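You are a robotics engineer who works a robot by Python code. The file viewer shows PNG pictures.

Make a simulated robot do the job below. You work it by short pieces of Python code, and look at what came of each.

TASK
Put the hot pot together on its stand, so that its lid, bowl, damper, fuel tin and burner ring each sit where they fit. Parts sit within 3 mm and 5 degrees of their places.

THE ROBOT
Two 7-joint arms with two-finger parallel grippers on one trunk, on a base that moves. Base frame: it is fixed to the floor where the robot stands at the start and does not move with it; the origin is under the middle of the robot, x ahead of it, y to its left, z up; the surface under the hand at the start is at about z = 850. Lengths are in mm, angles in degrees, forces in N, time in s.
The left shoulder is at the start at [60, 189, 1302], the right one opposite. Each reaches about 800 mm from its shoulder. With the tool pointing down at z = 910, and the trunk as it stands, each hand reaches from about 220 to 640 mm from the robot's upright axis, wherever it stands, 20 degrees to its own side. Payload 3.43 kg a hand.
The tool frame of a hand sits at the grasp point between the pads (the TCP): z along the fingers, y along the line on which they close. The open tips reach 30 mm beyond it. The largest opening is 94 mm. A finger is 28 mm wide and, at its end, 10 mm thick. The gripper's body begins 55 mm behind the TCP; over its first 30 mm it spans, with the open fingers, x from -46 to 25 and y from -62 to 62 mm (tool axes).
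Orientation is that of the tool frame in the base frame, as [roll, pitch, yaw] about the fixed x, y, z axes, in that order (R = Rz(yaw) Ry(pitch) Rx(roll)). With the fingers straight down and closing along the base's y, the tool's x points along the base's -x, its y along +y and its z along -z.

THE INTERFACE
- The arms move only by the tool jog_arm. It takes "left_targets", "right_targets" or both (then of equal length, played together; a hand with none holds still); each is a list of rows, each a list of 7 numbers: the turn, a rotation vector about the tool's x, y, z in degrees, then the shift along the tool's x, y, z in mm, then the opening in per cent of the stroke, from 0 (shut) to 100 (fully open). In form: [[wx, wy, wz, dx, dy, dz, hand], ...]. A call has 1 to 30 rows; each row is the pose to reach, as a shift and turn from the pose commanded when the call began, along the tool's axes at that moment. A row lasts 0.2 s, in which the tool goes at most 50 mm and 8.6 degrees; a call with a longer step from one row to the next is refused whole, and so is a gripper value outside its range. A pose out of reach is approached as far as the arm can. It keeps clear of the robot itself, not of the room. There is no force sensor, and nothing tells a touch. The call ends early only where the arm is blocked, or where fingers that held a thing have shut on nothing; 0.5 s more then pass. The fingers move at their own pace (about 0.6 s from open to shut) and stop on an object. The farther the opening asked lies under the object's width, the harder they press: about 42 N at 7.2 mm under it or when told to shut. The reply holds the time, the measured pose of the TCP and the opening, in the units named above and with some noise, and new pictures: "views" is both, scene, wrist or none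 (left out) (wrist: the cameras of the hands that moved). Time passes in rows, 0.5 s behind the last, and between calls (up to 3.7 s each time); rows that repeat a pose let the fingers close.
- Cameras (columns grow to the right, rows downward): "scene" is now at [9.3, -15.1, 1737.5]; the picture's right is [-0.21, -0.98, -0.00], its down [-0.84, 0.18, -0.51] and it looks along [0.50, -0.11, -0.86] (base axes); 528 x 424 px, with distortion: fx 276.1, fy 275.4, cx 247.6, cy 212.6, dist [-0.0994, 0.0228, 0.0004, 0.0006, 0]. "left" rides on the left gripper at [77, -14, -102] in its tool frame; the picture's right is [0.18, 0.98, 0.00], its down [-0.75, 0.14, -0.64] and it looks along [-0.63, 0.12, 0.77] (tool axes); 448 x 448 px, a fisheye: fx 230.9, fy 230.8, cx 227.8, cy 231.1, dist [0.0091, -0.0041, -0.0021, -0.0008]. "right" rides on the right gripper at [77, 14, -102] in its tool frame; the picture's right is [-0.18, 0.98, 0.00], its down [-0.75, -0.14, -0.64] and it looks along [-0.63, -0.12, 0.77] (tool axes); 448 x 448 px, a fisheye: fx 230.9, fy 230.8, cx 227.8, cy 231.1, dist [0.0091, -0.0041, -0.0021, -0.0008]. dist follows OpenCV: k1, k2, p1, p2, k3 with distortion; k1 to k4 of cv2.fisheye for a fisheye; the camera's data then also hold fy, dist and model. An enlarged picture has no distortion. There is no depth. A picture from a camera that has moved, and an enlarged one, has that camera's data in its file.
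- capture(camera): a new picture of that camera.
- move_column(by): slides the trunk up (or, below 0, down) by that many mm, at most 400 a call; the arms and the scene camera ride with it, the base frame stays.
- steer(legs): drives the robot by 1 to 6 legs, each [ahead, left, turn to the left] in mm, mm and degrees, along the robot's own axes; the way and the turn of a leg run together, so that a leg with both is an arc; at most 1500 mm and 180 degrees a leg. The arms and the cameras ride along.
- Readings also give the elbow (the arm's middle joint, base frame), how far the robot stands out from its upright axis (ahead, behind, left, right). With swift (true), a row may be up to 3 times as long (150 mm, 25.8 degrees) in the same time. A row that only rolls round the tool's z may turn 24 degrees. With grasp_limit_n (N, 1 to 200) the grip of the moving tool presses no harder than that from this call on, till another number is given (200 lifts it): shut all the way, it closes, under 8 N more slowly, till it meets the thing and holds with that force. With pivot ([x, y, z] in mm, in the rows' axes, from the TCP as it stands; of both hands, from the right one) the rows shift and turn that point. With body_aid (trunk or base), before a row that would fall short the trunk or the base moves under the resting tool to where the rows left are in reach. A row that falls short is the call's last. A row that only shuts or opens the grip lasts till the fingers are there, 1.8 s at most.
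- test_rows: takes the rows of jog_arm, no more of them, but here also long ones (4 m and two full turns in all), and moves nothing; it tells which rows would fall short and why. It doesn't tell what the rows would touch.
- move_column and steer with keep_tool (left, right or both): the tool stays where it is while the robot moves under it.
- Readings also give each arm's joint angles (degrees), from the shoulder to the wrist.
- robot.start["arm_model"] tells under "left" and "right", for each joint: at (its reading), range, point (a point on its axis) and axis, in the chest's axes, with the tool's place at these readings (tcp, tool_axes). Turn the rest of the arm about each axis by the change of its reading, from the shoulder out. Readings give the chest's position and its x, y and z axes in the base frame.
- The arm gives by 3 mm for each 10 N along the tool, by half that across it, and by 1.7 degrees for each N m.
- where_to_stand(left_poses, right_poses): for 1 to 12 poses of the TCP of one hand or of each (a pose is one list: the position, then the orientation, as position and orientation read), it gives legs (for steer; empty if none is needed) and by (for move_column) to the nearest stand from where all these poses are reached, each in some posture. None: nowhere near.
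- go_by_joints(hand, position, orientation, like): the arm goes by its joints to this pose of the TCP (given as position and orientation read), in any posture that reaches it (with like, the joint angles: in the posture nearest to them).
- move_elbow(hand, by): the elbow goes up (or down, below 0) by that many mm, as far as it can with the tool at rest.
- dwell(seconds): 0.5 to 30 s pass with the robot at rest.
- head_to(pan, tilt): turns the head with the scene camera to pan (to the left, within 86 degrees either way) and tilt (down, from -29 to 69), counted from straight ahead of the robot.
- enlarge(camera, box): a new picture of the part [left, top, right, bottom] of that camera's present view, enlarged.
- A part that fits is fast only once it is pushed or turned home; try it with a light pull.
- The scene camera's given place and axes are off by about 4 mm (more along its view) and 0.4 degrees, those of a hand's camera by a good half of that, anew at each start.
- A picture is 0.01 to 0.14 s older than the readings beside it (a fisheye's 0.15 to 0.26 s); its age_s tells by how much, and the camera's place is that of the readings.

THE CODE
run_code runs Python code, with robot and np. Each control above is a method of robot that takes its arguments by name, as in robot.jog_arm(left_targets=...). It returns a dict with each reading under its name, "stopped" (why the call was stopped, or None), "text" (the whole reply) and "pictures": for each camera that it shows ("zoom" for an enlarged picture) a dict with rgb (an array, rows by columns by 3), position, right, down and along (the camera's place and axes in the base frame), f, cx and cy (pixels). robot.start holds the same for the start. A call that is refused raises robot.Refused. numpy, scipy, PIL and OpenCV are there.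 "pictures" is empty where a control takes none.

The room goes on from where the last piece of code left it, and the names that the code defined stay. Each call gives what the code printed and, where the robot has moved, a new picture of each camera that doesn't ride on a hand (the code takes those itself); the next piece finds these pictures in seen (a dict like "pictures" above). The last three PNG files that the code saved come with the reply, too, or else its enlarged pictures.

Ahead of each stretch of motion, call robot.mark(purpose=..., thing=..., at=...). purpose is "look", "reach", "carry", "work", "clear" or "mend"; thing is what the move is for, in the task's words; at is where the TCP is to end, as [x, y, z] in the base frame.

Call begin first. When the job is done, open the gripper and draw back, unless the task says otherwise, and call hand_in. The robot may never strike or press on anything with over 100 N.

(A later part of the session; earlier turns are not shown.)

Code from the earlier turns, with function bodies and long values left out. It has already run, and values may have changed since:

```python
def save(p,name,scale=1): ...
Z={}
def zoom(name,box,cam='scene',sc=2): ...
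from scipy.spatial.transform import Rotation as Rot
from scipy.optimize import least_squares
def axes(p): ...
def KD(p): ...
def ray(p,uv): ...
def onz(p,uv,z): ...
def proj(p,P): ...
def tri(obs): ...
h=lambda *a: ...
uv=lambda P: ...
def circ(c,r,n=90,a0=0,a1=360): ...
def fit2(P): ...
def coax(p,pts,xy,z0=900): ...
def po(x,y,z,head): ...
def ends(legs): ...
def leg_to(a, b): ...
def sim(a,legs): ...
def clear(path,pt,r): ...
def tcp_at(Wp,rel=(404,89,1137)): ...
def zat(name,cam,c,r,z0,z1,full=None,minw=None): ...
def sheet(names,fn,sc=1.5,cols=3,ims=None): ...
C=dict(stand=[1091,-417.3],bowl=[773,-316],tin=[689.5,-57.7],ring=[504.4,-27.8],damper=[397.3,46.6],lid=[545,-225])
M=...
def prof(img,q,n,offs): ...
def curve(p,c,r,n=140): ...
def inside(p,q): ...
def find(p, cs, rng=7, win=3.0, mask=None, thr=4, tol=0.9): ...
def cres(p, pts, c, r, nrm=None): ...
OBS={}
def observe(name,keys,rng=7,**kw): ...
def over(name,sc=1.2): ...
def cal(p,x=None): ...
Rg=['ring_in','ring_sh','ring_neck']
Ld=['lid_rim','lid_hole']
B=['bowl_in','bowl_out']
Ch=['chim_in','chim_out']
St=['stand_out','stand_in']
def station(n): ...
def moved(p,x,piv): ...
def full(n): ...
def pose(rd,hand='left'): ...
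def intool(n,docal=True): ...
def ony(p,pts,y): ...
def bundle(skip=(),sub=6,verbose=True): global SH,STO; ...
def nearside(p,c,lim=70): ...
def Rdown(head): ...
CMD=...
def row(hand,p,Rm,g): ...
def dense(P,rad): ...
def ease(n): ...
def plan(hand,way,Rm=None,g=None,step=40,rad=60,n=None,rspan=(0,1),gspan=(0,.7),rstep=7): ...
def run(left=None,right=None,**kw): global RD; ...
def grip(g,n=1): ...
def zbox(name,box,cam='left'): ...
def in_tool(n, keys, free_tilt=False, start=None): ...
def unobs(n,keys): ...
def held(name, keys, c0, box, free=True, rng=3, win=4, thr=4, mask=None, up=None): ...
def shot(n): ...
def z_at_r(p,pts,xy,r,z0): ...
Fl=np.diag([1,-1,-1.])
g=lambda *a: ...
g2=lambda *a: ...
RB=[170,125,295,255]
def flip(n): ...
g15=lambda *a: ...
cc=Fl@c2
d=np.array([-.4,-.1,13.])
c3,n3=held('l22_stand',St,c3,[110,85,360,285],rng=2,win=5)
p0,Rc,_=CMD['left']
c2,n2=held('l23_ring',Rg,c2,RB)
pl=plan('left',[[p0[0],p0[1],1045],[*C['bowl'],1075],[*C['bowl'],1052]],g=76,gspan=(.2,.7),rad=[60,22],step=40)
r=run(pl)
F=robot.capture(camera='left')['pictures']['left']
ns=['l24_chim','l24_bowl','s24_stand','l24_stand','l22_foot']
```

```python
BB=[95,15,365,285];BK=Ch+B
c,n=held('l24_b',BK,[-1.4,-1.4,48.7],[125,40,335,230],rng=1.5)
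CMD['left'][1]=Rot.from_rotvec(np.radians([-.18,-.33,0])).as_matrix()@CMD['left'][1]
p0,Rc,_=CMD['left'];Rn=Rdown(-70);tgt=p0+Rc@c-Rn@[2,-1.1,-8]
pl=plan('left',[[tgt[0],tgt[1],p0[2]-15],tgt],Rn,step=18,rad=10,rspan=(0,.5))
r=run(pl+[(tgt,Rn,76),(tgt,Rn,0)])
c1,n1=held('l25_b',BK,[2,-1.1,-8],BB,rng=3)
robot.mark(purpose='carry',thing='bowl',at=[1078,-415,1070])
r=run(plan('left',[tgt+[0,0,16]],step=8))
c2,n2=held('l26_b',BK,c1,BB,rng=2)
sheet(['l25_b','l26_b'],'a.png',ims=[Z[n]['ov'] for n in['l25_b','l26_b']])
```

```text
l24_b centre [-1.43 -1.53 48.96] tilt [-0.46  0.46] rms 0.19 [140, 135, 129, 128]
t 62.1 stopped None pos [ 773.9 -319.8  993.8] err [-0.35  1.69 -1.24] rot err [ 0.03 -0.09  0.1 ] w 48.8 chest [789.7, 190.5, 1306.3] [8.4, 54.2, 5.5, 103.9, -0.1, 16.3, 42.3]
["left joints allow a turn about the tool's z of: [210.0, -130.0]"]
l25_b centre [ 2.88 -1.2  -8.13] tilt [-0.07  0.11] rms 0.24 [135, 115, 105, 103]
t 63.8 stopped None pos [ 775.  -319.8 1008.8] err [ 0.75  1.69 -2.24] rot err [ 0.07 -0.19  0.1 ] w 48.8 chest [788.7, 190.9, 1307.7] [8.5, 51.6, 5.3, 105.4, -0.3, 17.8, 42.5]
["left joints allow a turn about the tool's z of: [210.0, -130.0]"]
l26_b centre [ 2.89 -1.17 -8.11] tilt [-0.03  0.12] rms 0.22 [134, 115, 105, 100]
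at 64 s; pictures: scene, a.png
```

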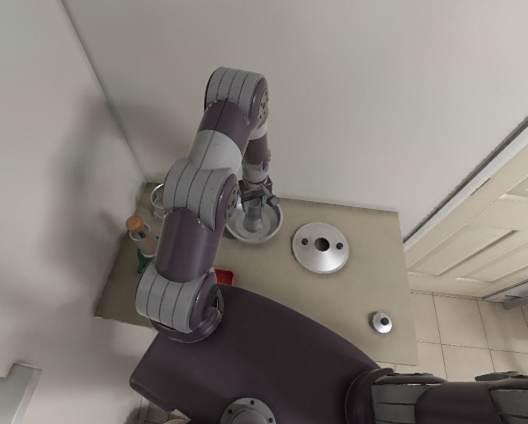

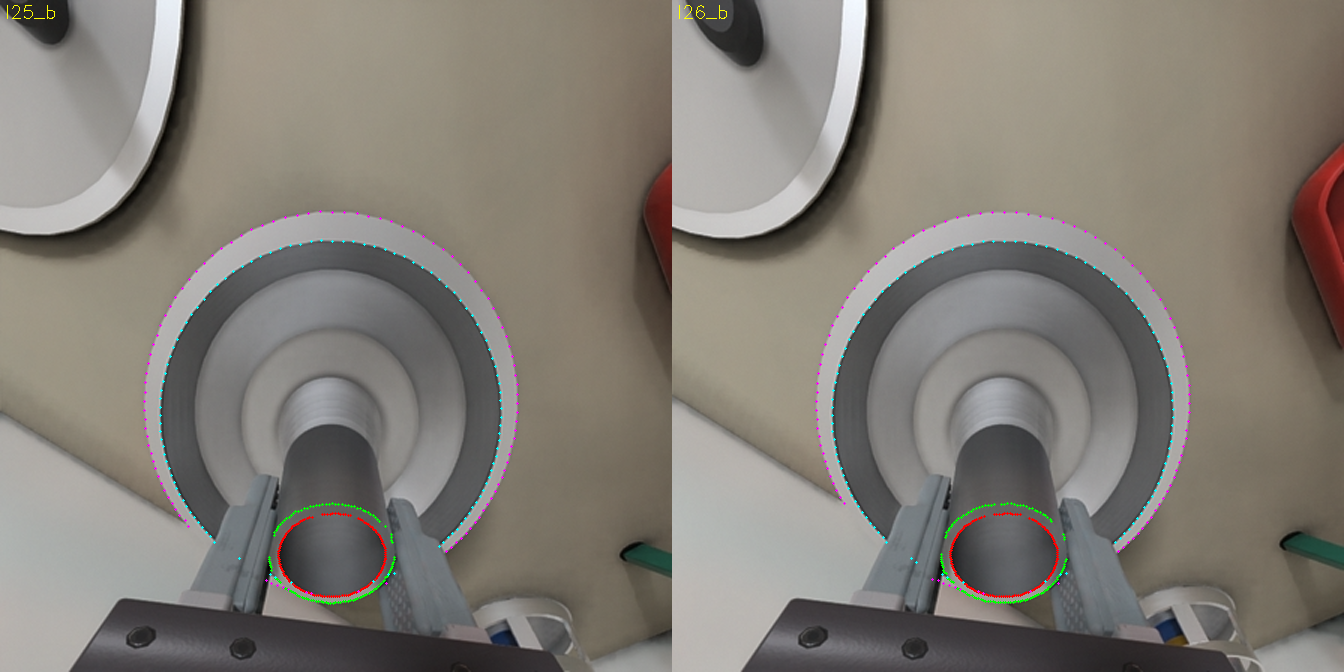

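```python
p0,Rc,_=CMD['left'];bot=c2-n2*149.3;SX=np.array([1077.3,-414.8,0]);xy=(SX-Rc@bot)[:2];print(bot,xy)
pl=plan('left',[[p0[0],p0[1],1103],[*xy,1103],[*xy,1088]],rad=[80,14],step=28);print(len(pl))
r=run(pl)
F=robot.capture(camera='left')['pictures']['left'];save(F,'a.png',1.5)
if r['stopped'] is None:
    c2,n2=held('l27_b',BK,c2,BB,rng=2)
    zat('l27_foot','left',C['foot'],15,850,860,F);zat('s27_stand','scene',C['stand'],105,860,1000)
    ns=['l22_foot','l27_foot'];sheet(ns,'b.png',ims=[over(n,2) for n in ns]);save(Z['s27_stand'],'c.png',2)
```

```text
[  2.96  -1.49 141.19] [1079.71 -417.07]
19
t 68.5 stopped None pos [1079.  -416.8 1085.9] err [-0.71  0.27 -2.1 ] rot err [ 0.16 -0.15  0.1 ] w 48.8 chest [791.6, 191.3, 1305.4] [49.2, 54.5, -1.8, 84.5, -0.2, 42.8, 1.5]
["left joints allow a turn about the tool's z of: [170.0, -170.0]"]
l27_b centre [ 2.95 -1.19 -8.09] tilt [0.13 0.11] rms 0.22 [140, 112, 103, 110]
at 69 s; pictures: scene, a.png, b.png, c.png
```

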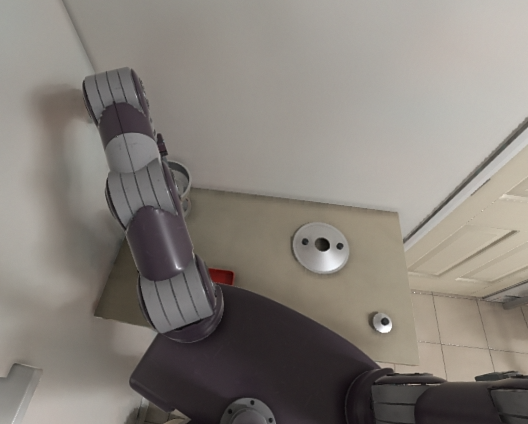

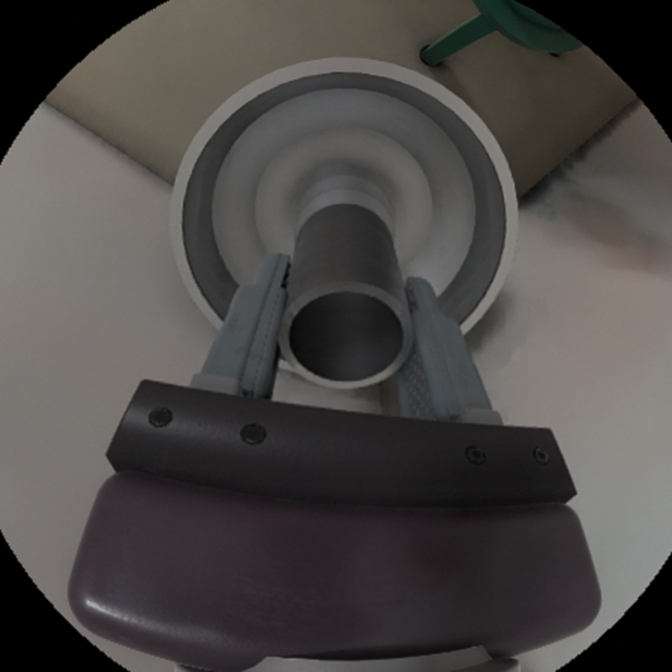

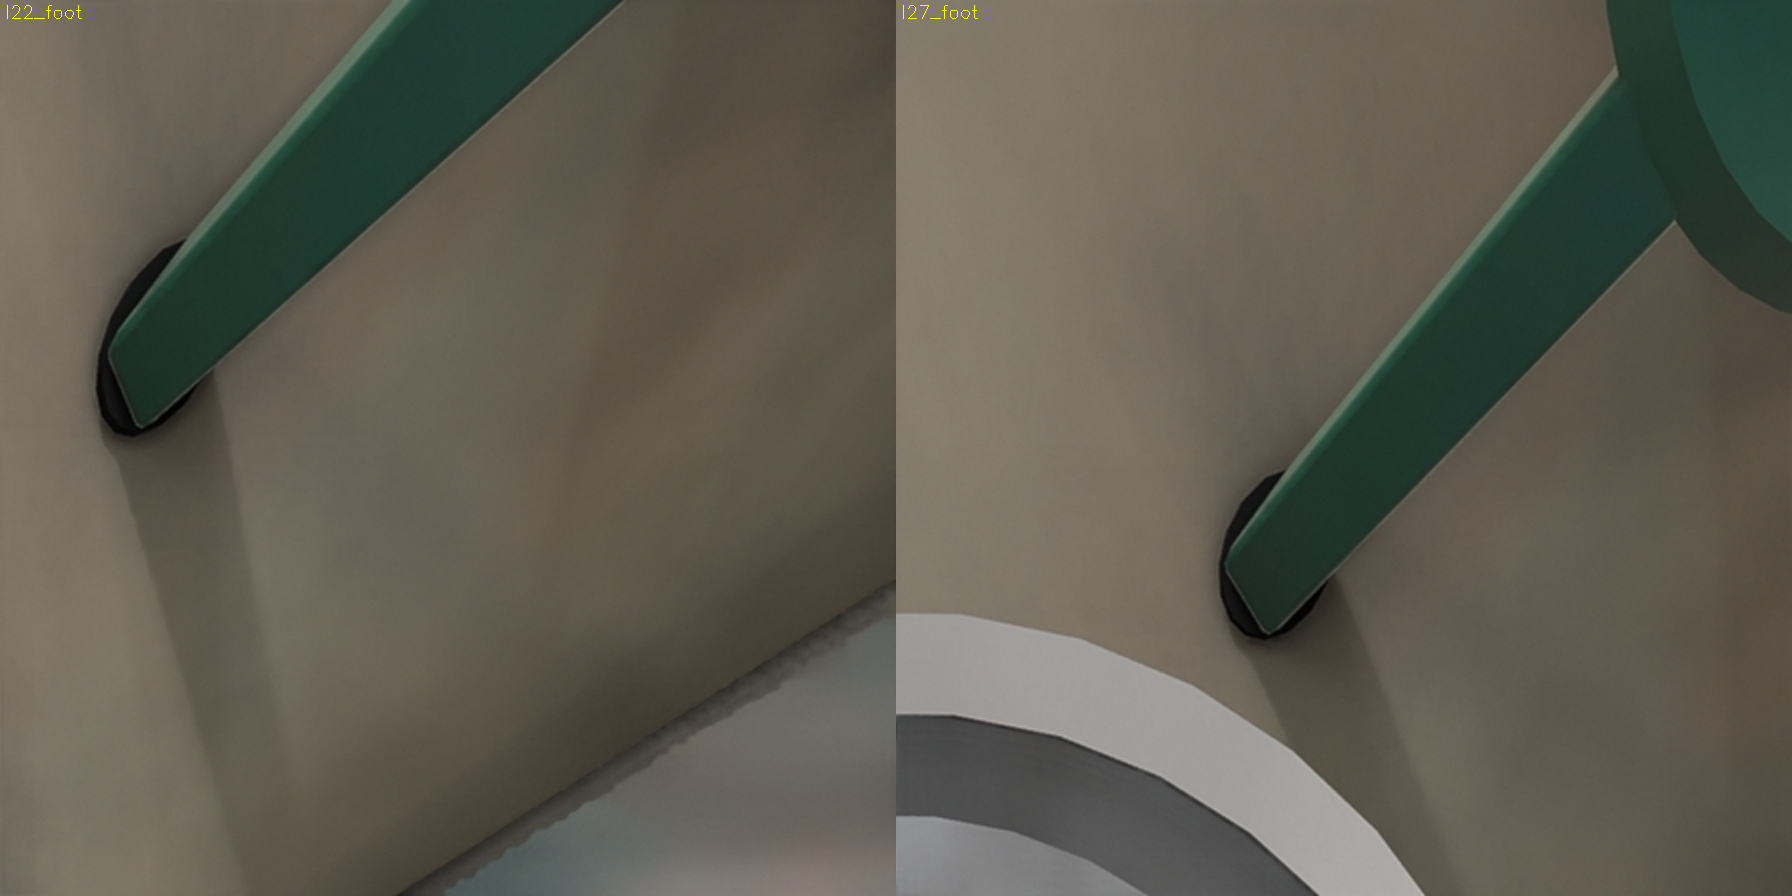

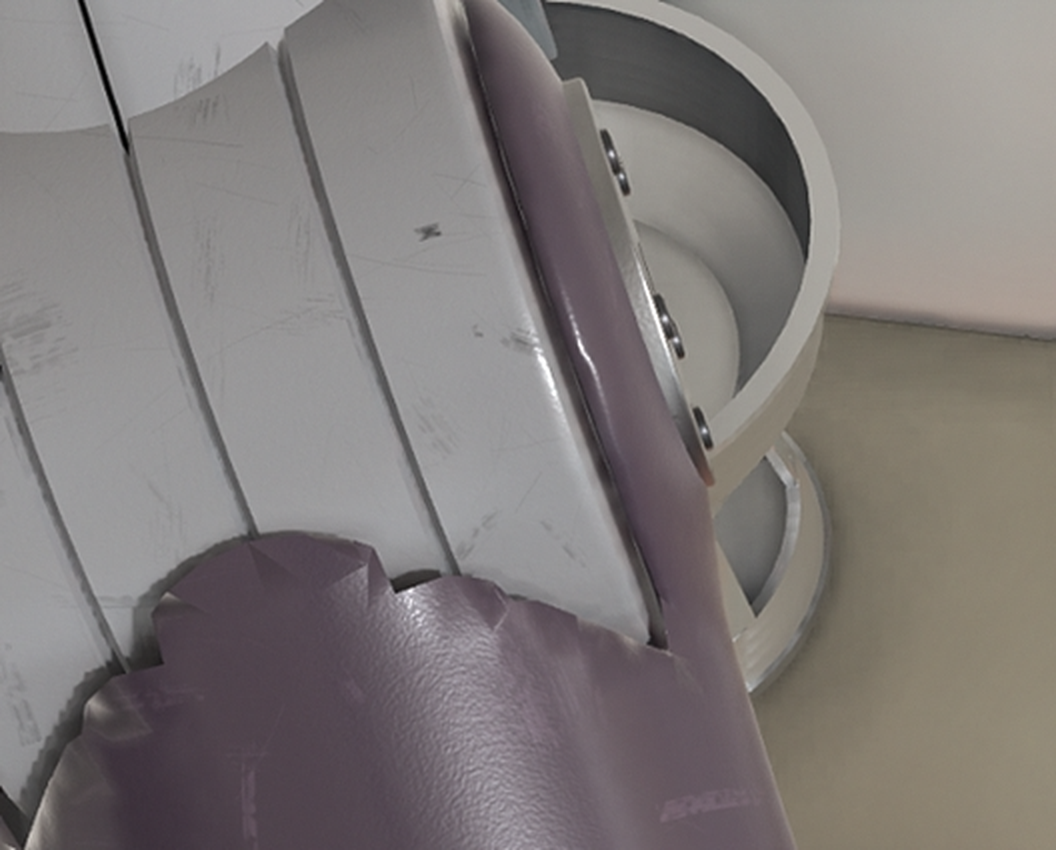

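```python
def t2w(n,c,vec=False):
    p=intool(n);w=cal(Z[n]);Rw=axes(w).T@axes(p);return Rw@np.array(c) if vec else w['position']+Rw@(np.array(c)-p['position'])
st22=t2w('l22_foot',[0.8,-2.16,-4.27]);print('stand top',st22)
bot=t2w('l27_foot',c2-n2*149.3);print('bowl bottom',bot,'axis',np.degrees(t2w('l27_foot',n2,True)[:2]))
for dz in(-80,-77,-74):
    A=onz(cal(Z['l22_foot']),h([108,353],[140,430]),st22[2]+dz)-st22;Bq=onz(cal(Z['l27_foot']),h([329,566],[372,635]),935.2+dz)
    print(dz,(Bq-A)-bot)
print(tri([(cal(Z['l22_foot']),h(108,353)),(cal(Z['l27_foot']),h(329,566)),(cal(Z['l25_b']),g15(627,551))]))
observe('s27_stand',[],1) if 0 else None
p=cal(Z['s27_stand']);zr=bot[2]+67.1
res=find(p,[(np.r_[bot[:2],zr],M[k][2]) for k in B],4,mask=lambda q:q[:,0]>275+q[:,1]*.37)
s=least_squares(lambda x:np.concatenate([cres(p,pts,[x[0],x[1],zr],M[k][2]) for k,(pts,_) in zip(B,res)]),bot[:2]);print('scene: bowl',s.x,'stand',C['stand'])
```

```text
stand top [1077.35 -414.95  936.44]
bowl bottom [1077.07 -415.49  944.11] axis [-0.17  0.04]
-80 [[ 0.17  0.95 -8.91]
 [ 0.15  0.99 -8.91]]
-77 [[ 0.42  1.52 -8.91]
 [ 0.51  1.55 -8.91]]
-74 [[ 0.68  2.1  -8.91]
 [ 0.87  2.1  -8.91]]
(array([1070.17, -269.48,  852.5 ]), [0.3, 1.0, 1.3])
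scene: bowl [1077.58 -415.58] stand [1078.39 -415.2 ]
at 69 s; pictures: none, as the robot has not moved
```

```python
p0,Rc,_=CMD['left']
r=run(plan('left',[p0+[.4,.7,-5],p0+[.4,.7,-19]],step=5,rad=3))
c2,n2=held('l28_b',BK,c2,BB,rng=2)
bot=t2w('l28_b',c2-n2*149.3);print('bowl bottom',bot,'axis',np.degrees(t2w('l28_b',n2,True)[:2]))
zat('s28_stand','scene',C['stand'],105,860,1000);sheet(['s27_stand','s28_stand'],'a.png',1.5)
```

```text
t 69.8 stopped None pos [1079.8 -415.5 1070.4] err [-0.31  0.87  1.4 ] rot err [-0.06 -0.13  0.1 ] w 48.8 chest [791.0, 191.5, 1306.1] [49.4, 56.1, -1.0, 83.9, -0.1, 40.9, 1.4]
["left joints allow a turn about the tool's z of: [170.0, -170.0]"]
l28_b centre [ 2.81 -1.17 -8.11] tilt [-0.08  0.14] rms 0.22 [140, 114, 104, 107]
bowl bottom [1076.37 -414.72  928.78] axis [ 0.05 -0.03]
at 70 s; pictures: scene, a.png
```

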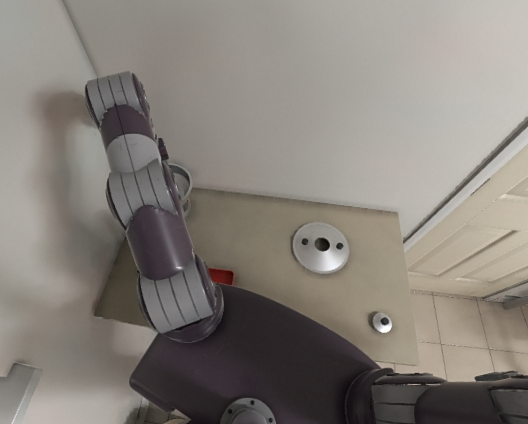

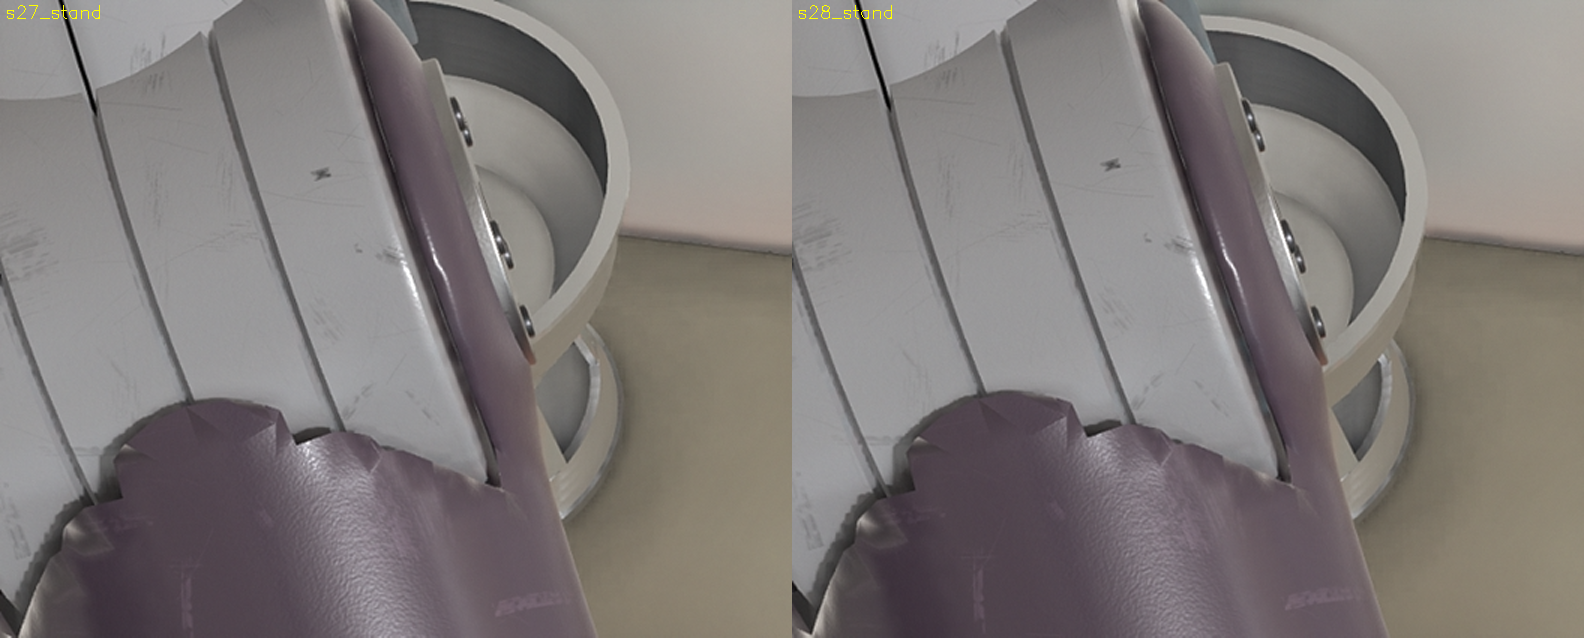

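```python
p0,Rc,_=CMD['left']
robot.mark(purpose='clear',thing='bowl',at=[1080,-416,1135])
r=run([(p0+[0,0,1.5],Rc,68)])
assert r['left_grip_width']>58
c2,n2=held('l29_b',BK,c2,BB,rng=2)
print('chimney top',t2w('l29_b',c2),'in CMD frame',CMD['left'][0]+Rc@c2,'axis',np.degrees(t2w('l29_b',n2,True)[:2]));CH=CMD['left'][0]+Rc@c2
C['knob2']=np.array([481.5,-212.5]);M['knob2']=('knob2',884.5,11.1)
robot.mark(purpose='reach',thing='lid',at=[482,-212,907])
pl=plan('left',[[p0[0],p0[1],1150],[*C['knob2'],1010],[*C['knob2'],945]],Rdown(-101.7),36,gspan=(.25,.8),rspan=(.15,.9),rad=[30,50],step=42);print(len(pl),[x[0].round().tolist() for x in pl[:8]])
r=run(pl)
F=robot.capture(camera='left')['pictures']['left'];save(F,'a.png',1.5)
zat('l30_knob','left',C['knob2'],20,865,890,F);zat('l30_lid','left',C['lid'],102,855,880,F);zat('s30_stand','scene',C['stand'],104,880,1060)
ns=['l30_knob','l30_lid'];sheet(ns,'b.png',2);save(Z['s30_stand'],'c.png',2)
```

```text
t 70.5 stopped None pos [1079.1 -414.2 1067.6] err [-1.01  2.17 -2.9 ] rot err [ 0.03 -0.09  0.1 ] w 63.6 chest [791.2, 191.2, 1305.9] [49.4, 56.1, -0.8, 84.1, -0.1, 40.6, 1.4]
["left joints allow a turn about the tool's z of: [170.0, -170.0]"]
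l29_b centre [  1.83  -1.33 -10.36] tilt [-0.05  0.18] rms 0.2 [140, 128, 99, 109]
chimney top [1077.59 -414.51 1077.61] in CMD frame [1078.23 -415.11 1080.86] axis [ 0.08 -0.01]
24 [[1080.0, -416.0, 1078.0], [1080.0, -416.0, 1091.0], [1080.0, -416.0, 1109.0], [1078.0, -416.0, 1134.0], [1054.0, -407.0, 1144.0], [1020.0, -396.0, 1136.0], [981.0, -383.0, 1127.0], [943.0, -370.0, 1118.0]]
t 76.3 stopped None pos [ 480.  -209.6  944.2] err [-1.5  2.9 -0.8] rot err [ 0.  -0.  -0.1] w 35.1 chest [788.5, 191.8, 1306.8] [-29.4, 75.2, 3.5, 63.8, 0.0, 37.4, 48.1]
["left joints allow a turn about the tool's z of: [220.0, -120.0]"]
at 76 s; pictures: scene, a.png, b.png, c.png
```

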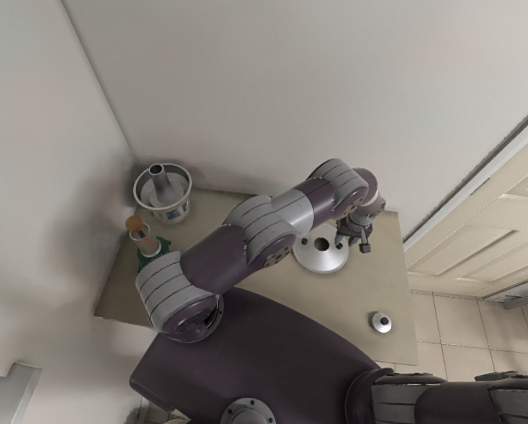

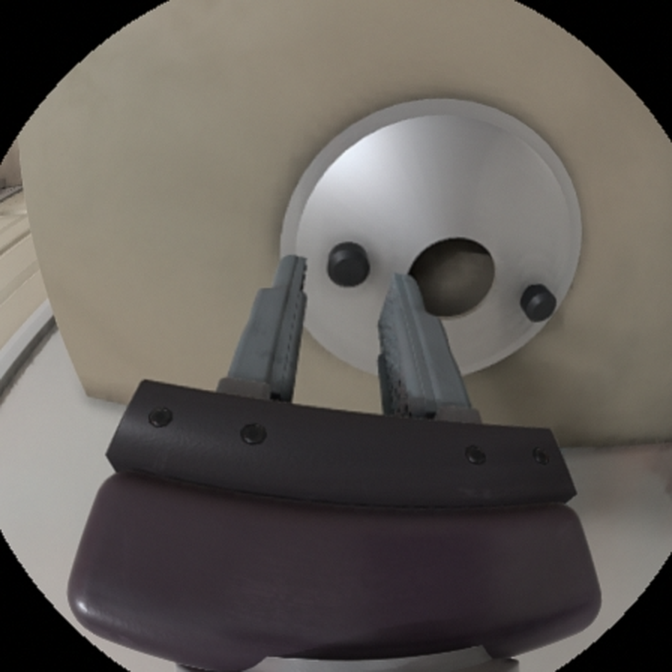

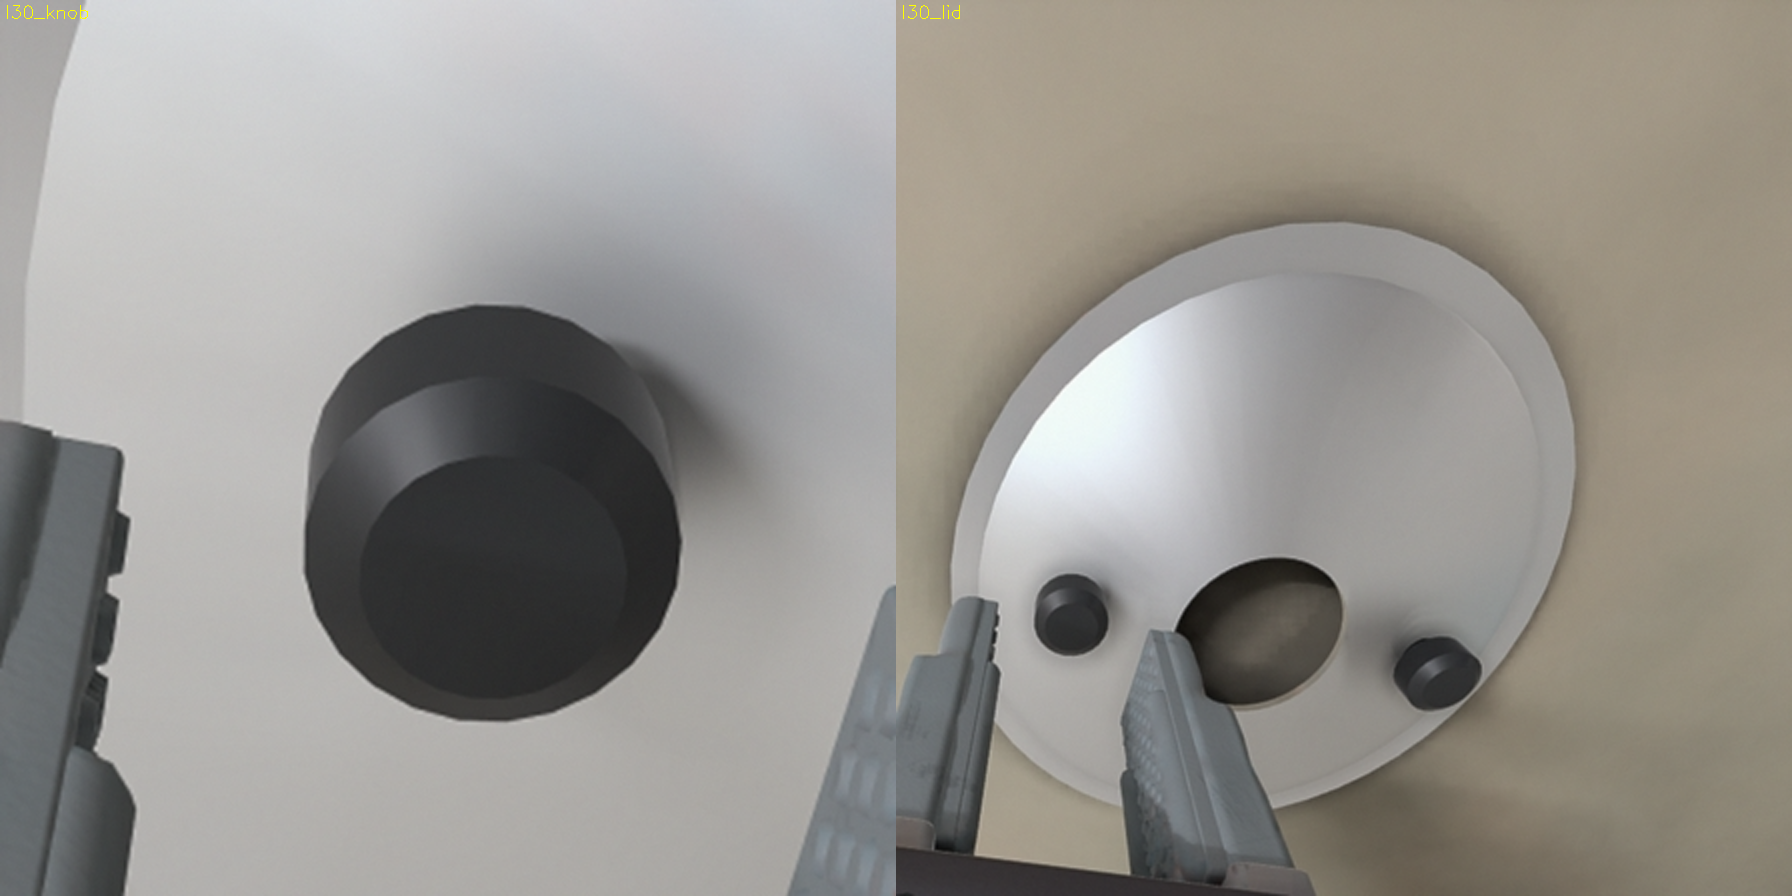

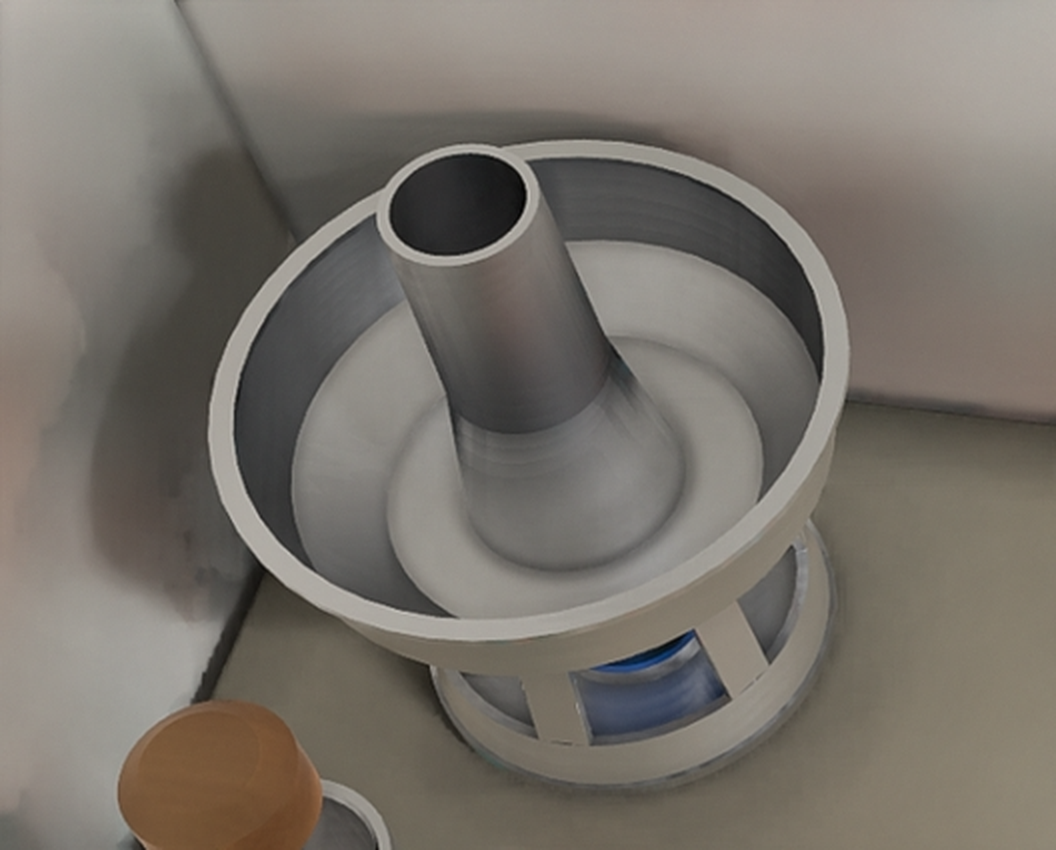

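```python
g12=lambda off,*a:(np.array(a,float)-off+.5)/1.2-.5
g13=lambda off,*a:(np.array(a,float)-off+.5)/1.3-.5
X,e=tri([(full('lid'),h(537,567)),(full('s3_lid'),g12([634,510],[1108,742])),(full('l3_lid'),g13([582,582],[757,985])),(full('r3_lid'),g12([1268,0],[1375,407]))]);print('knob2 top',X,e,np.linalg.norm(X[:2]-C['lid']),M['lid_rim'],M['lid_hole'])
X,e=tri([(full('lid'),h(505,184)),(full('s3_lid'),g12([634,510],[818,704])),(full('l3_lid'),g13([582,582],[1040,940])),(full('r3_lid'),g12([1268,0],[1630,302]))]);print('knob top',X,e,np.linalg.norm(X[:2]-C['lid']))
LB=[160,50,410,270]
cl,nl=held('l30_l',Ld,[-2,60,86],LB,rng=4,free=False)
q=flip('l30_knob');zt=-(cl[2]-(X[2]-M['lid_rim'][1]))
ck,rk,e=fit2(onz(q,h([359,580],[400,490],[495,456],[590,492],[627,575],[590,660],[490,699],[400,670]),zt));print('top',ck,rk,e,zt)
print('wide',coax(q,h([304,560],[340,450],[420,390],[500,376],[600,405],[682,545],[640,660],[560,710],[480,721],[380,690]),ck,zt))
print('low',coax(q,h([325,410],[380,340],[470,304],[525,306],[610,345],[660,420]),ck,zt))
ck2,rk2,e=fit2(onz(flip('l30_lid'),h([520,692],[535,673],[560,665],[579,676],[565,698],[540,708]),zt));print('other knob',ck2,rk2,(ck+ck2)/2,Fl@cl)
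C['bowlS']=C['stand'].copy()
for k in BK: M[k+'S']=('bowlS',M[k][1]+77.4,M[k][2])
observe('s30_stand',[k+'S' for k in BK],4)
```

```text
knob2 top [ 482.28 -212.63  887.65] [0.3, 0.5, 0.4, 0.6] 59.52091428260106 ('lid', np.float64(858.3054296552917), np.float64(99.05775952578459)) ('lid', np.float64(877.9073896664112), np.float64(26.822177373420438))
knob top [ 599.93 -235.53  887.22] [0.5, 0.8, 0.3, 0.6] 60.3335086353755
l30_l centre [-1.47 61.65 85.71] tilt [-0. -0.] rms 1.13 [112, 131]
top [-3.51 -2.01] 7.838047750157903 0.11859498637554555 -56.78997485041306
wide (array([-59.91,  11.19]), np.float64(0.19602536294730832))
low (array([-70.83,  10.98]), np.float64(0.05399623758004779))
other knob [  -1.8  -122.41] 8.310546592138506 [ -2.65 -62.21] [ -1.47 -61.65 -85.71]
s30_stand chim_inS 140 [-0.72  0.57 19.83]
s30_stand chim_outS 135 [-0.72  0.53 23.52]
s30_stand bowl_inS 128 [-0.71  0.48 92.36]
s30_stand bowl_outS 125 [ -0.72   0.5  100.01]
at 76 s; pictures: 198_zoom.png
```

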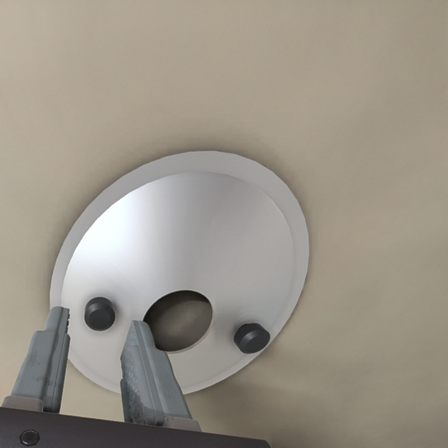

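```python
M['lid_cone']=('lid',M['lid_rim'][1],89.6)
def lidfit(name,c0,up=None,rng=3,box=LB,take=True):
    if take: zbox(name,box)
    p=intool(name);F_=Fl if up is None else Rot.align_vectors([[0,0,1]],[Fl@up])[0].as_matrix()@Fl
    q=dict(p)
    for k in('position','right','down','along'):q[k]=F_@p[k]
    c0=F_@np.array(c0,float);keys=['lid_rim','lid_cone','lid_hole'];dz=[0,0,19.6]
    res=find(q,[(c0+[0,0,d],M[k][2]) for k,d in zip(keys,dz)],rng,win=3,thr=3,tol=1.2);P=[x[0] for x in res]
    m=nearside(q,np.r_[res[0][1][:2],c0[2]+19.6],80);P[2]=find(q,[(np.r_[res[0][1][:2],c0[2]+19.6],M['lid_hole'][2])],1.5,mask=m)[0][0]
    def f(x):
        nn=np.array([x[3],x[4],1.]);nn/=np.linalg.norm(nn)
        return np.concatenate([cres(q,pts,x[:3]+nn*d,M[k][2]+(x[5] if k=='lid_cone' else 0),nn) for k,d,pts in zip(keys,dz,P) if len(pts)])
    s=least_squares(f,np.r_[c0,0,0,0],loss='cauchy',f_scale=.7,x_scale=[1,1,1,.01,.01,1]);nn=F_.T@np.array([s.x[3],s.x[4],1.]);nn/=np.linalg.norm(nn)
    for k,pts in zip(keys,P):OBS[name,k]=pts
    Z[name]['ov']=over(name,2);unobs(name,keys);c=F_.T@s.x[:3]
    print(name,'centre',c,'tilt',np.degrees(nn[:2]),'med',np.median(np.abs(s.fun)).round(2),[len(x) for x in P],'dr',s.x[5].round(2));return c,nn
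cl,nl=lidfit('l30_lid',cl,take=False)
p0,Rc,_=CMD['left'];d=np.array([-5.3,3.1,39.3+(cl[2]-85.7)]);tgt=p0+Rc@d
pl=plan('left',[p0+Rc@[d[0],d[1],15],tgt],g=31,step=14,rad=8,gspan=(.3,.9))
r=run(pl+[(tgt,Rc,31),(tgt,Rc,0)])
LB=[150,55,425,285]
c1,n1=lidfit('l31_l',cl-d,box=LB)
robot.mark(purpose='carry',thing='lid',at=[1019,-403,1046])
r=run(plan('left',[tgt+[0,0,16]],step=7))
c2,n2=lidfit('l32_l',c1,box=LB)
sheet(['l31_l','l32_l'],'a.png',ims=[Z[n]['ov'] for n in['l31_l','l32_l']])
```

```text
l30_lid centre [-1.52 61.65 85.22] tilt [-0.01  0.06] med 0.16 [118, 90, 57] dr 0.44
t 77.9 stopped None pos [ 482.7 -216.3  905.3] err [-0.76  2.02 -0.88] rot err [0.24 0.16 0.  ] w 20.9 chest [788.5, 191.9, 1306.8] [-28.5, 82.5, 2.9, 57.2, 0.5, 37.4, 47.0]
["left joints allow a turn about the tool's z of: [220.0, -120.0]"]
l31_l centre [ 4.19 58.79 46.03] tilt [ 0.24 -0.03] med 0.13 [107, 93, 55] dr 0.51
t 79.0 stopped None pos [ 483.5 -218.2  920.1] err [ 0.04  0.12 -2.08] rot err [0.26 0.25 0.  ] w 20.9 chest [788.4, 191.6, 1306.8] [-28.5, 79.4, 3.4, 59.7, 0.6, 37.3, 46.8]
["left joints allow a turn about the tool's z of: [220.0, -120.0]"]
l32_l centre [ 4.21 58.79 46.04] tilt [ 0.25 -0.07] med 0.15 [107, 92, 55] dr 0.51
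at 79 s; pictures: scene, a.png
```

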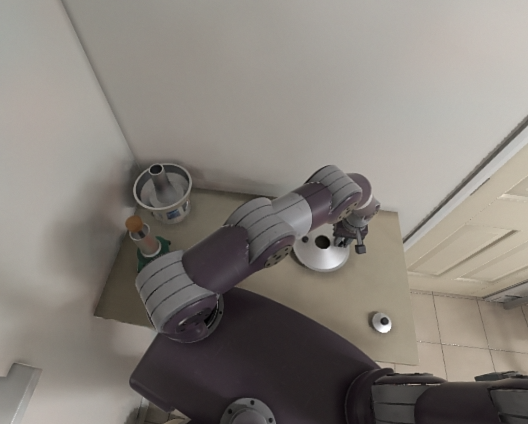

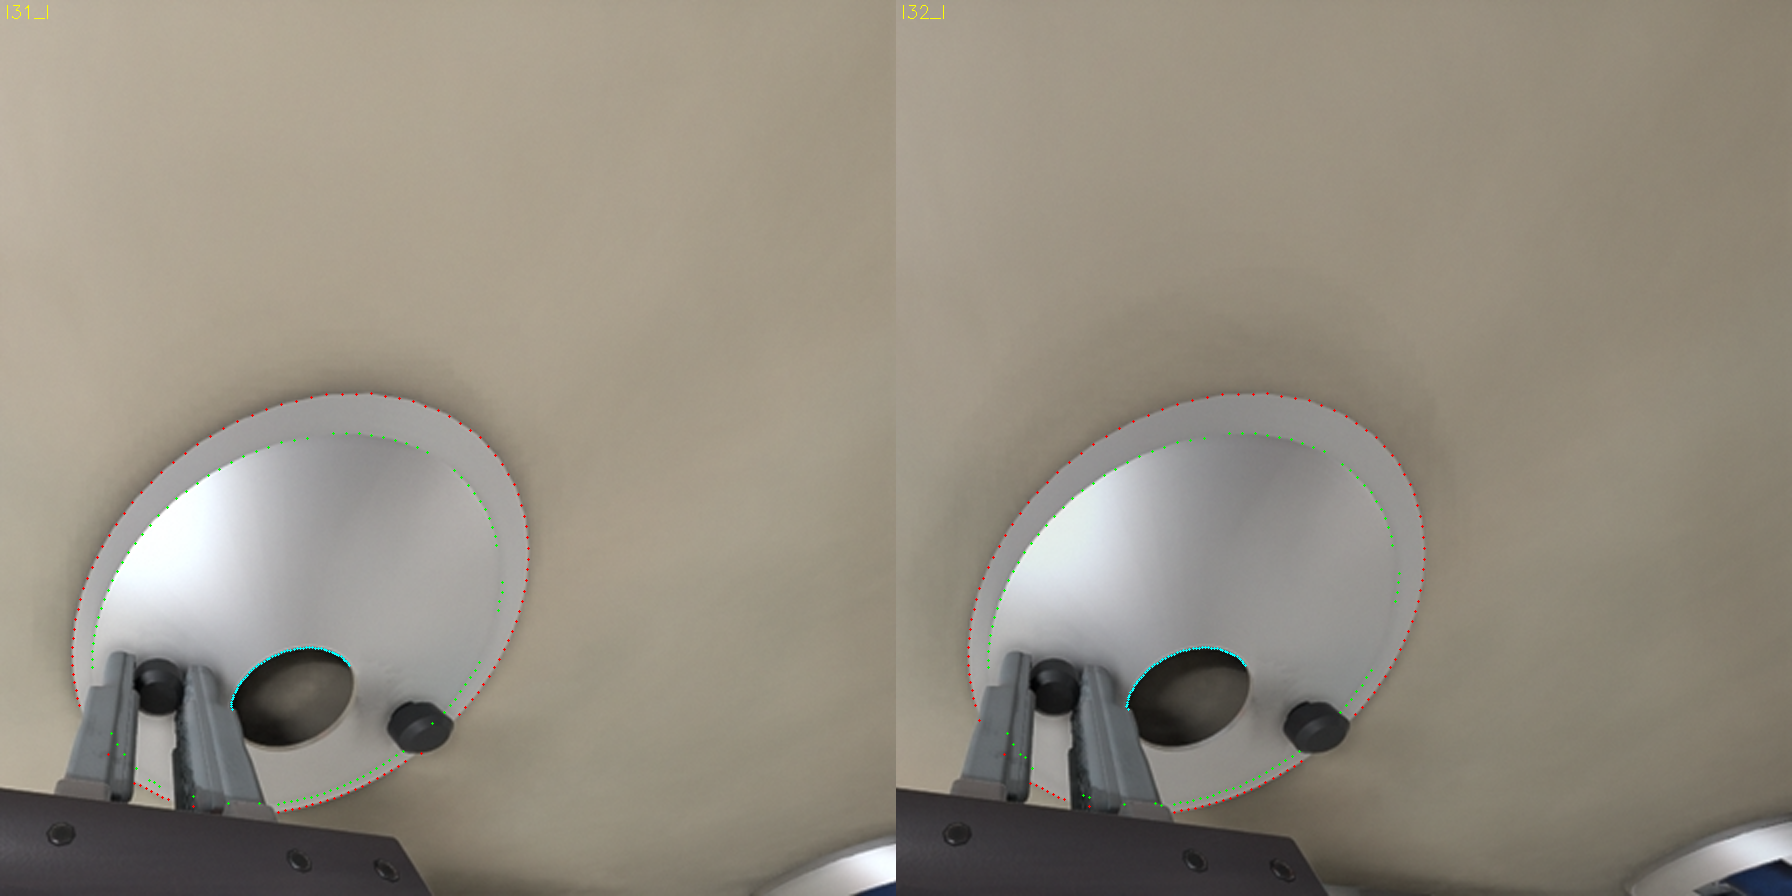

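```python
p0,Rc,_=CMD['left'];hole=c2+n2*19.6;xy=(np.array([1078.0,-415.0,0])-Rc@hole)[:2];u=(xy-p0[:2])/np.linalg.norm(xy-p0[:2]);print(xy)
pl=plan('left',[[p0[0],p0[1],965],[*(xy-u*215),1153],[*xy,1153],[*xy,1120]],rad=[40,70,15],step=32);print(len(pl))
print(robot.test_rows(left_targets=[row('left',*x) for x in pl])['text'])
r=run(pl)
F=robot.capture(camera='left')['pictures']['left'];save(F,'a.png',1.5)
if r['stopped'] is None:
    c2,n2=lidfit('l33_l',c2,box=LB)
    HB=[275,185,370,275];zbox('l33_h',HB)
    sheet(['l33_l','l33_h'],'b.png',ims=[Z['l33_l']['ov'],over('l33_h',2)])
```

```text
[1019.59 -407.29]
28
every row is in reach
t 85.6 stopped None pos [1019.9 -406.6 1119. ] err [ 0.31  0.69 -1.  ] rot err [ 0.22  0.06 -0.1 ] w 20.9 chest [790.5, 190.9, 1306.1] [42.6, 42.3, 8.4, 86.3, -0.1, 43.3, -23.8]
["left joints allow a turn about the tool's z of: [140.0, -190.0]"]
l33_l centre [ 4.23 58.64 46.18] tilt [0.13 0.01] med 0.24 [103, 77, 56] dr -0.34
at 86 s; pictures: scene, a.png, b.png
```

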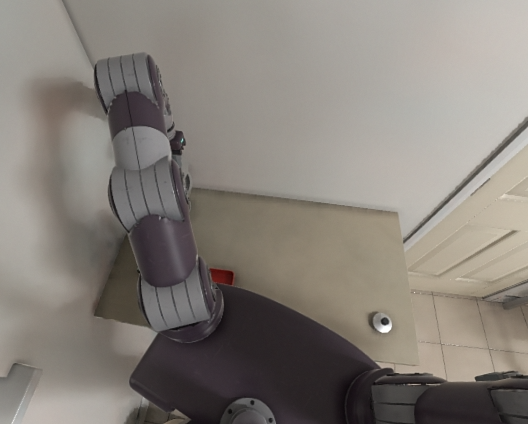

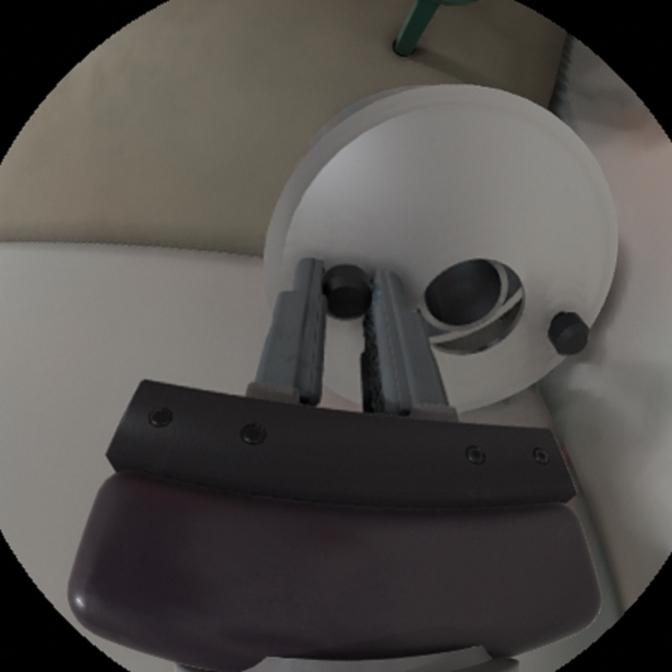

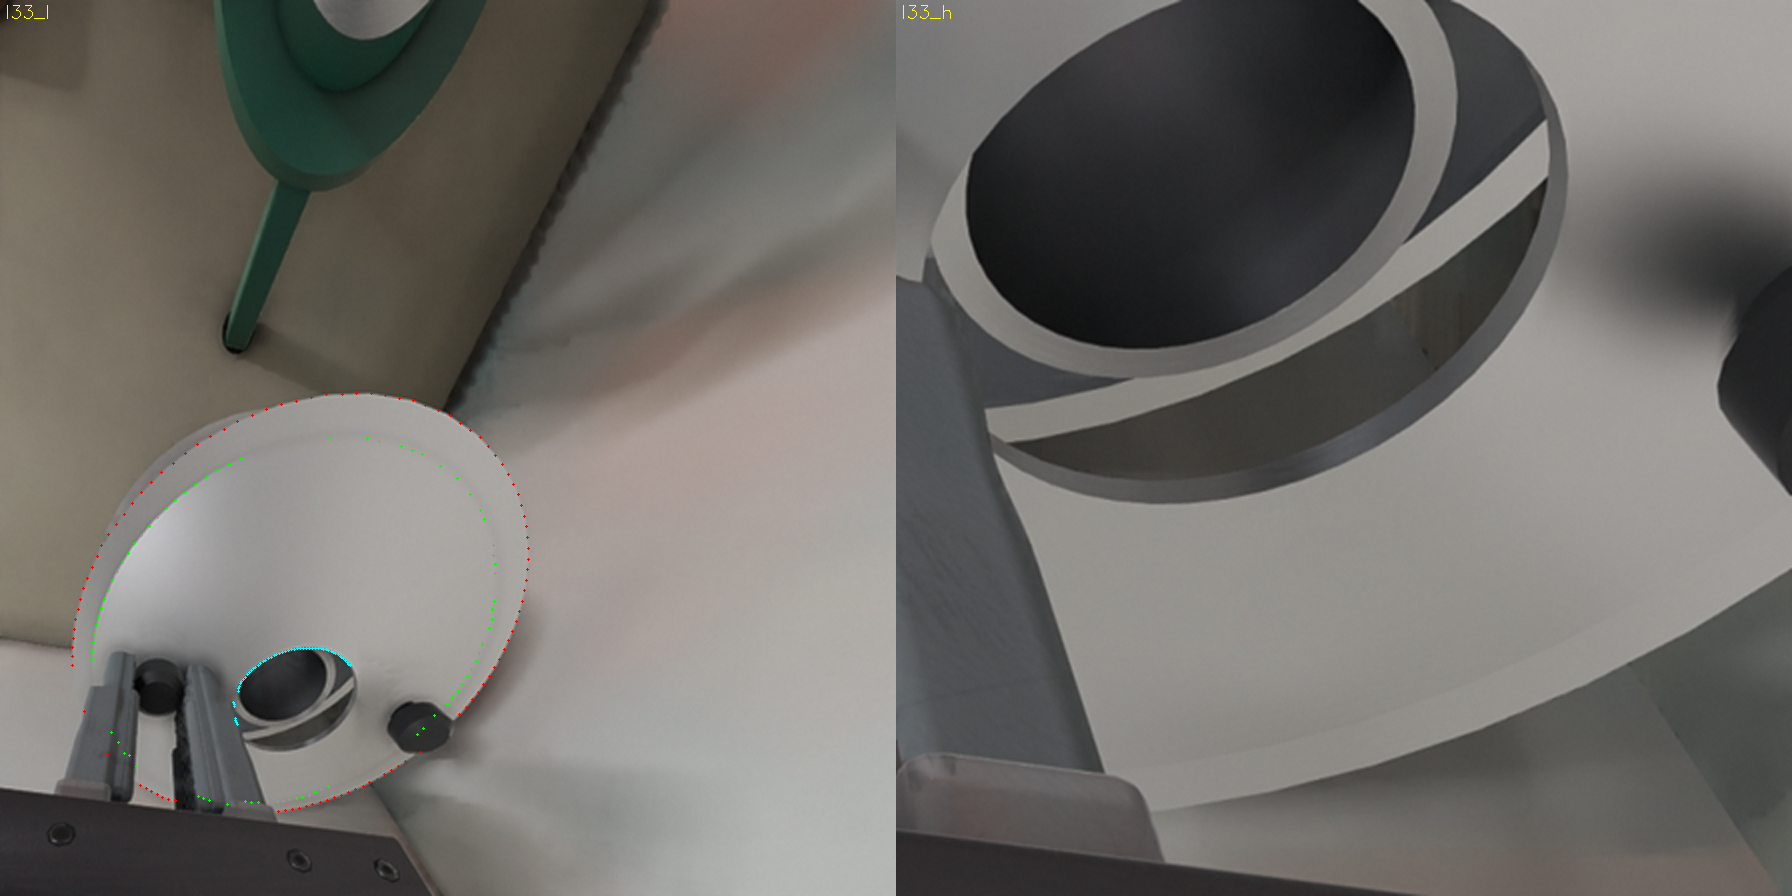

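```python
HB=[275,165,358,242]
hole=c2+n2*19.6
ch,_=held('l34_c',Ch,hole+[0,0,14],HB,free=False,rng=3,win=5)
ch,_=held('l34_c',Ch,ch,HB,free=False,rng=.6,win=4)
ho,_=held('l34_h',['lid_hole'],hole,HB,free=False,rng=.6,win=4)
print(hole,ho,ch,'world offset',t2w('l34_c',ch-ho,True),t2w('l34_c',ch-hole,True),'chimney',t2w('l34_c',ch),'lid axis',np.degrees(t2w('l34_c',n2,True)[:2]))
sheet(['l34_c','l34_h'],'a.png',ims=[Z[n]['ov'] for n in['l34_c','l34_h']])
```

```text
l34_c centre [ 5.91 57.59 39.31] tilt [0. 0.] rms 0.3 [102, 82]
l34_c centre [ 5.91 57.59 39.3 ] tilt [0. 0.] rms 0.3 [102, 82]
l34_h centre [ 4.63 58.49 25.62] tilt [0. 0.] rms 0.24 [122]
[ 4.27 58.64 26.58] [ 4.63 58.49 25.62] [ 5.91 57.59 39.3 ] world offset [ -0.63   1.49 -13.68] [ -0.71   1.87 -12.72] chimney [1077.1  -412.81 1077.91] lid axis [ 0.07 -0.12]
at 86 s; pictures: a.png
```

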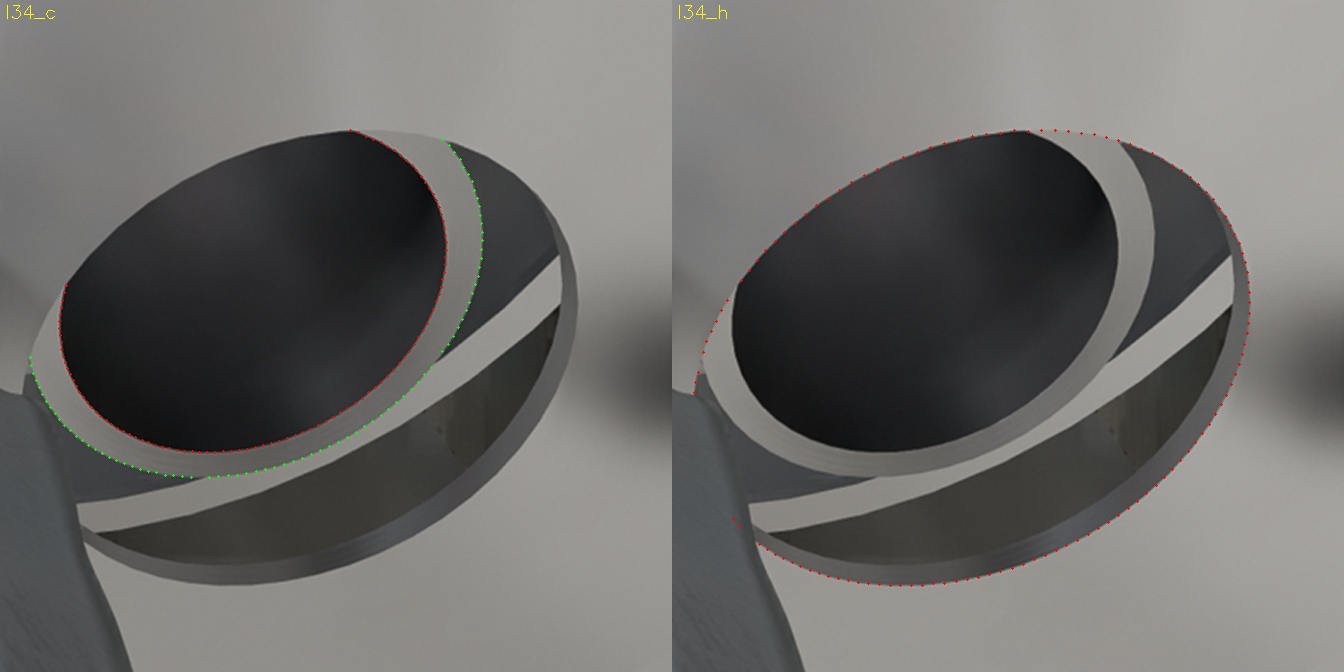

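```python
p0,Rc,_=CMD['left'];o=np.array([-.65,1.6,0])
r=run(plan('left',[p0+o+[0,0,-7],p0+o+[0,0,-59]],step=13,rad=4))
c2,n2=lidfit('l35_l',c2,box=LB)
CB=[300,205,430,310]
ch,nc=held('l35_c',Ch,[4.4,58.5,-19.7],CB,free=False,rng=3,win=5)
ch,nc=held('l35_c',Ch,ch,CB,free=False,rng=.6,win=4)
print('chimney - lid centre',t2w('l35_c',ch-c2,True),'lid axis',np.degrees(t2w('l35_c',n2,True)[:2]))
sheet(['l35_l','l35_c'],'a.png',ims=[Z[n]['ov'] for n in['l35_l','l35_c']])
```

```text
t 87.1 stopped None pos [1018.4 -405.5 1059.6] err [-0.54  0.19 -1.4 ] rot err [ 0.33  0.13 -0.1 ] w 20.9 chest [790.5, 190.7, 1306.1] [42.6, 47.9, 11.4, 84.6, 0.0, 36.2, -23.7]
["left joints allow a turn about the tool's z of: [150.0, -190.0]"]
l35_l centre [ 4.23 58.61 46.51] tilt [ 0.04 -0.12] med 0.29 [96, 71, 55] dr -0.29
l35_c centre [  3.74  59.58 -16.63] tilt [ 0. -0.] rms 0.19 [140, 116]
l35_c centre [  3.74  59.59 -16.63] tilt [ 0. -0.] rms 0.2 [140, 116]
chimney - lid centre [ 0.91 -0.98 63.13] lid axis [-0.05 -0.21]
at 87 s; pictures: scene, a.png
```

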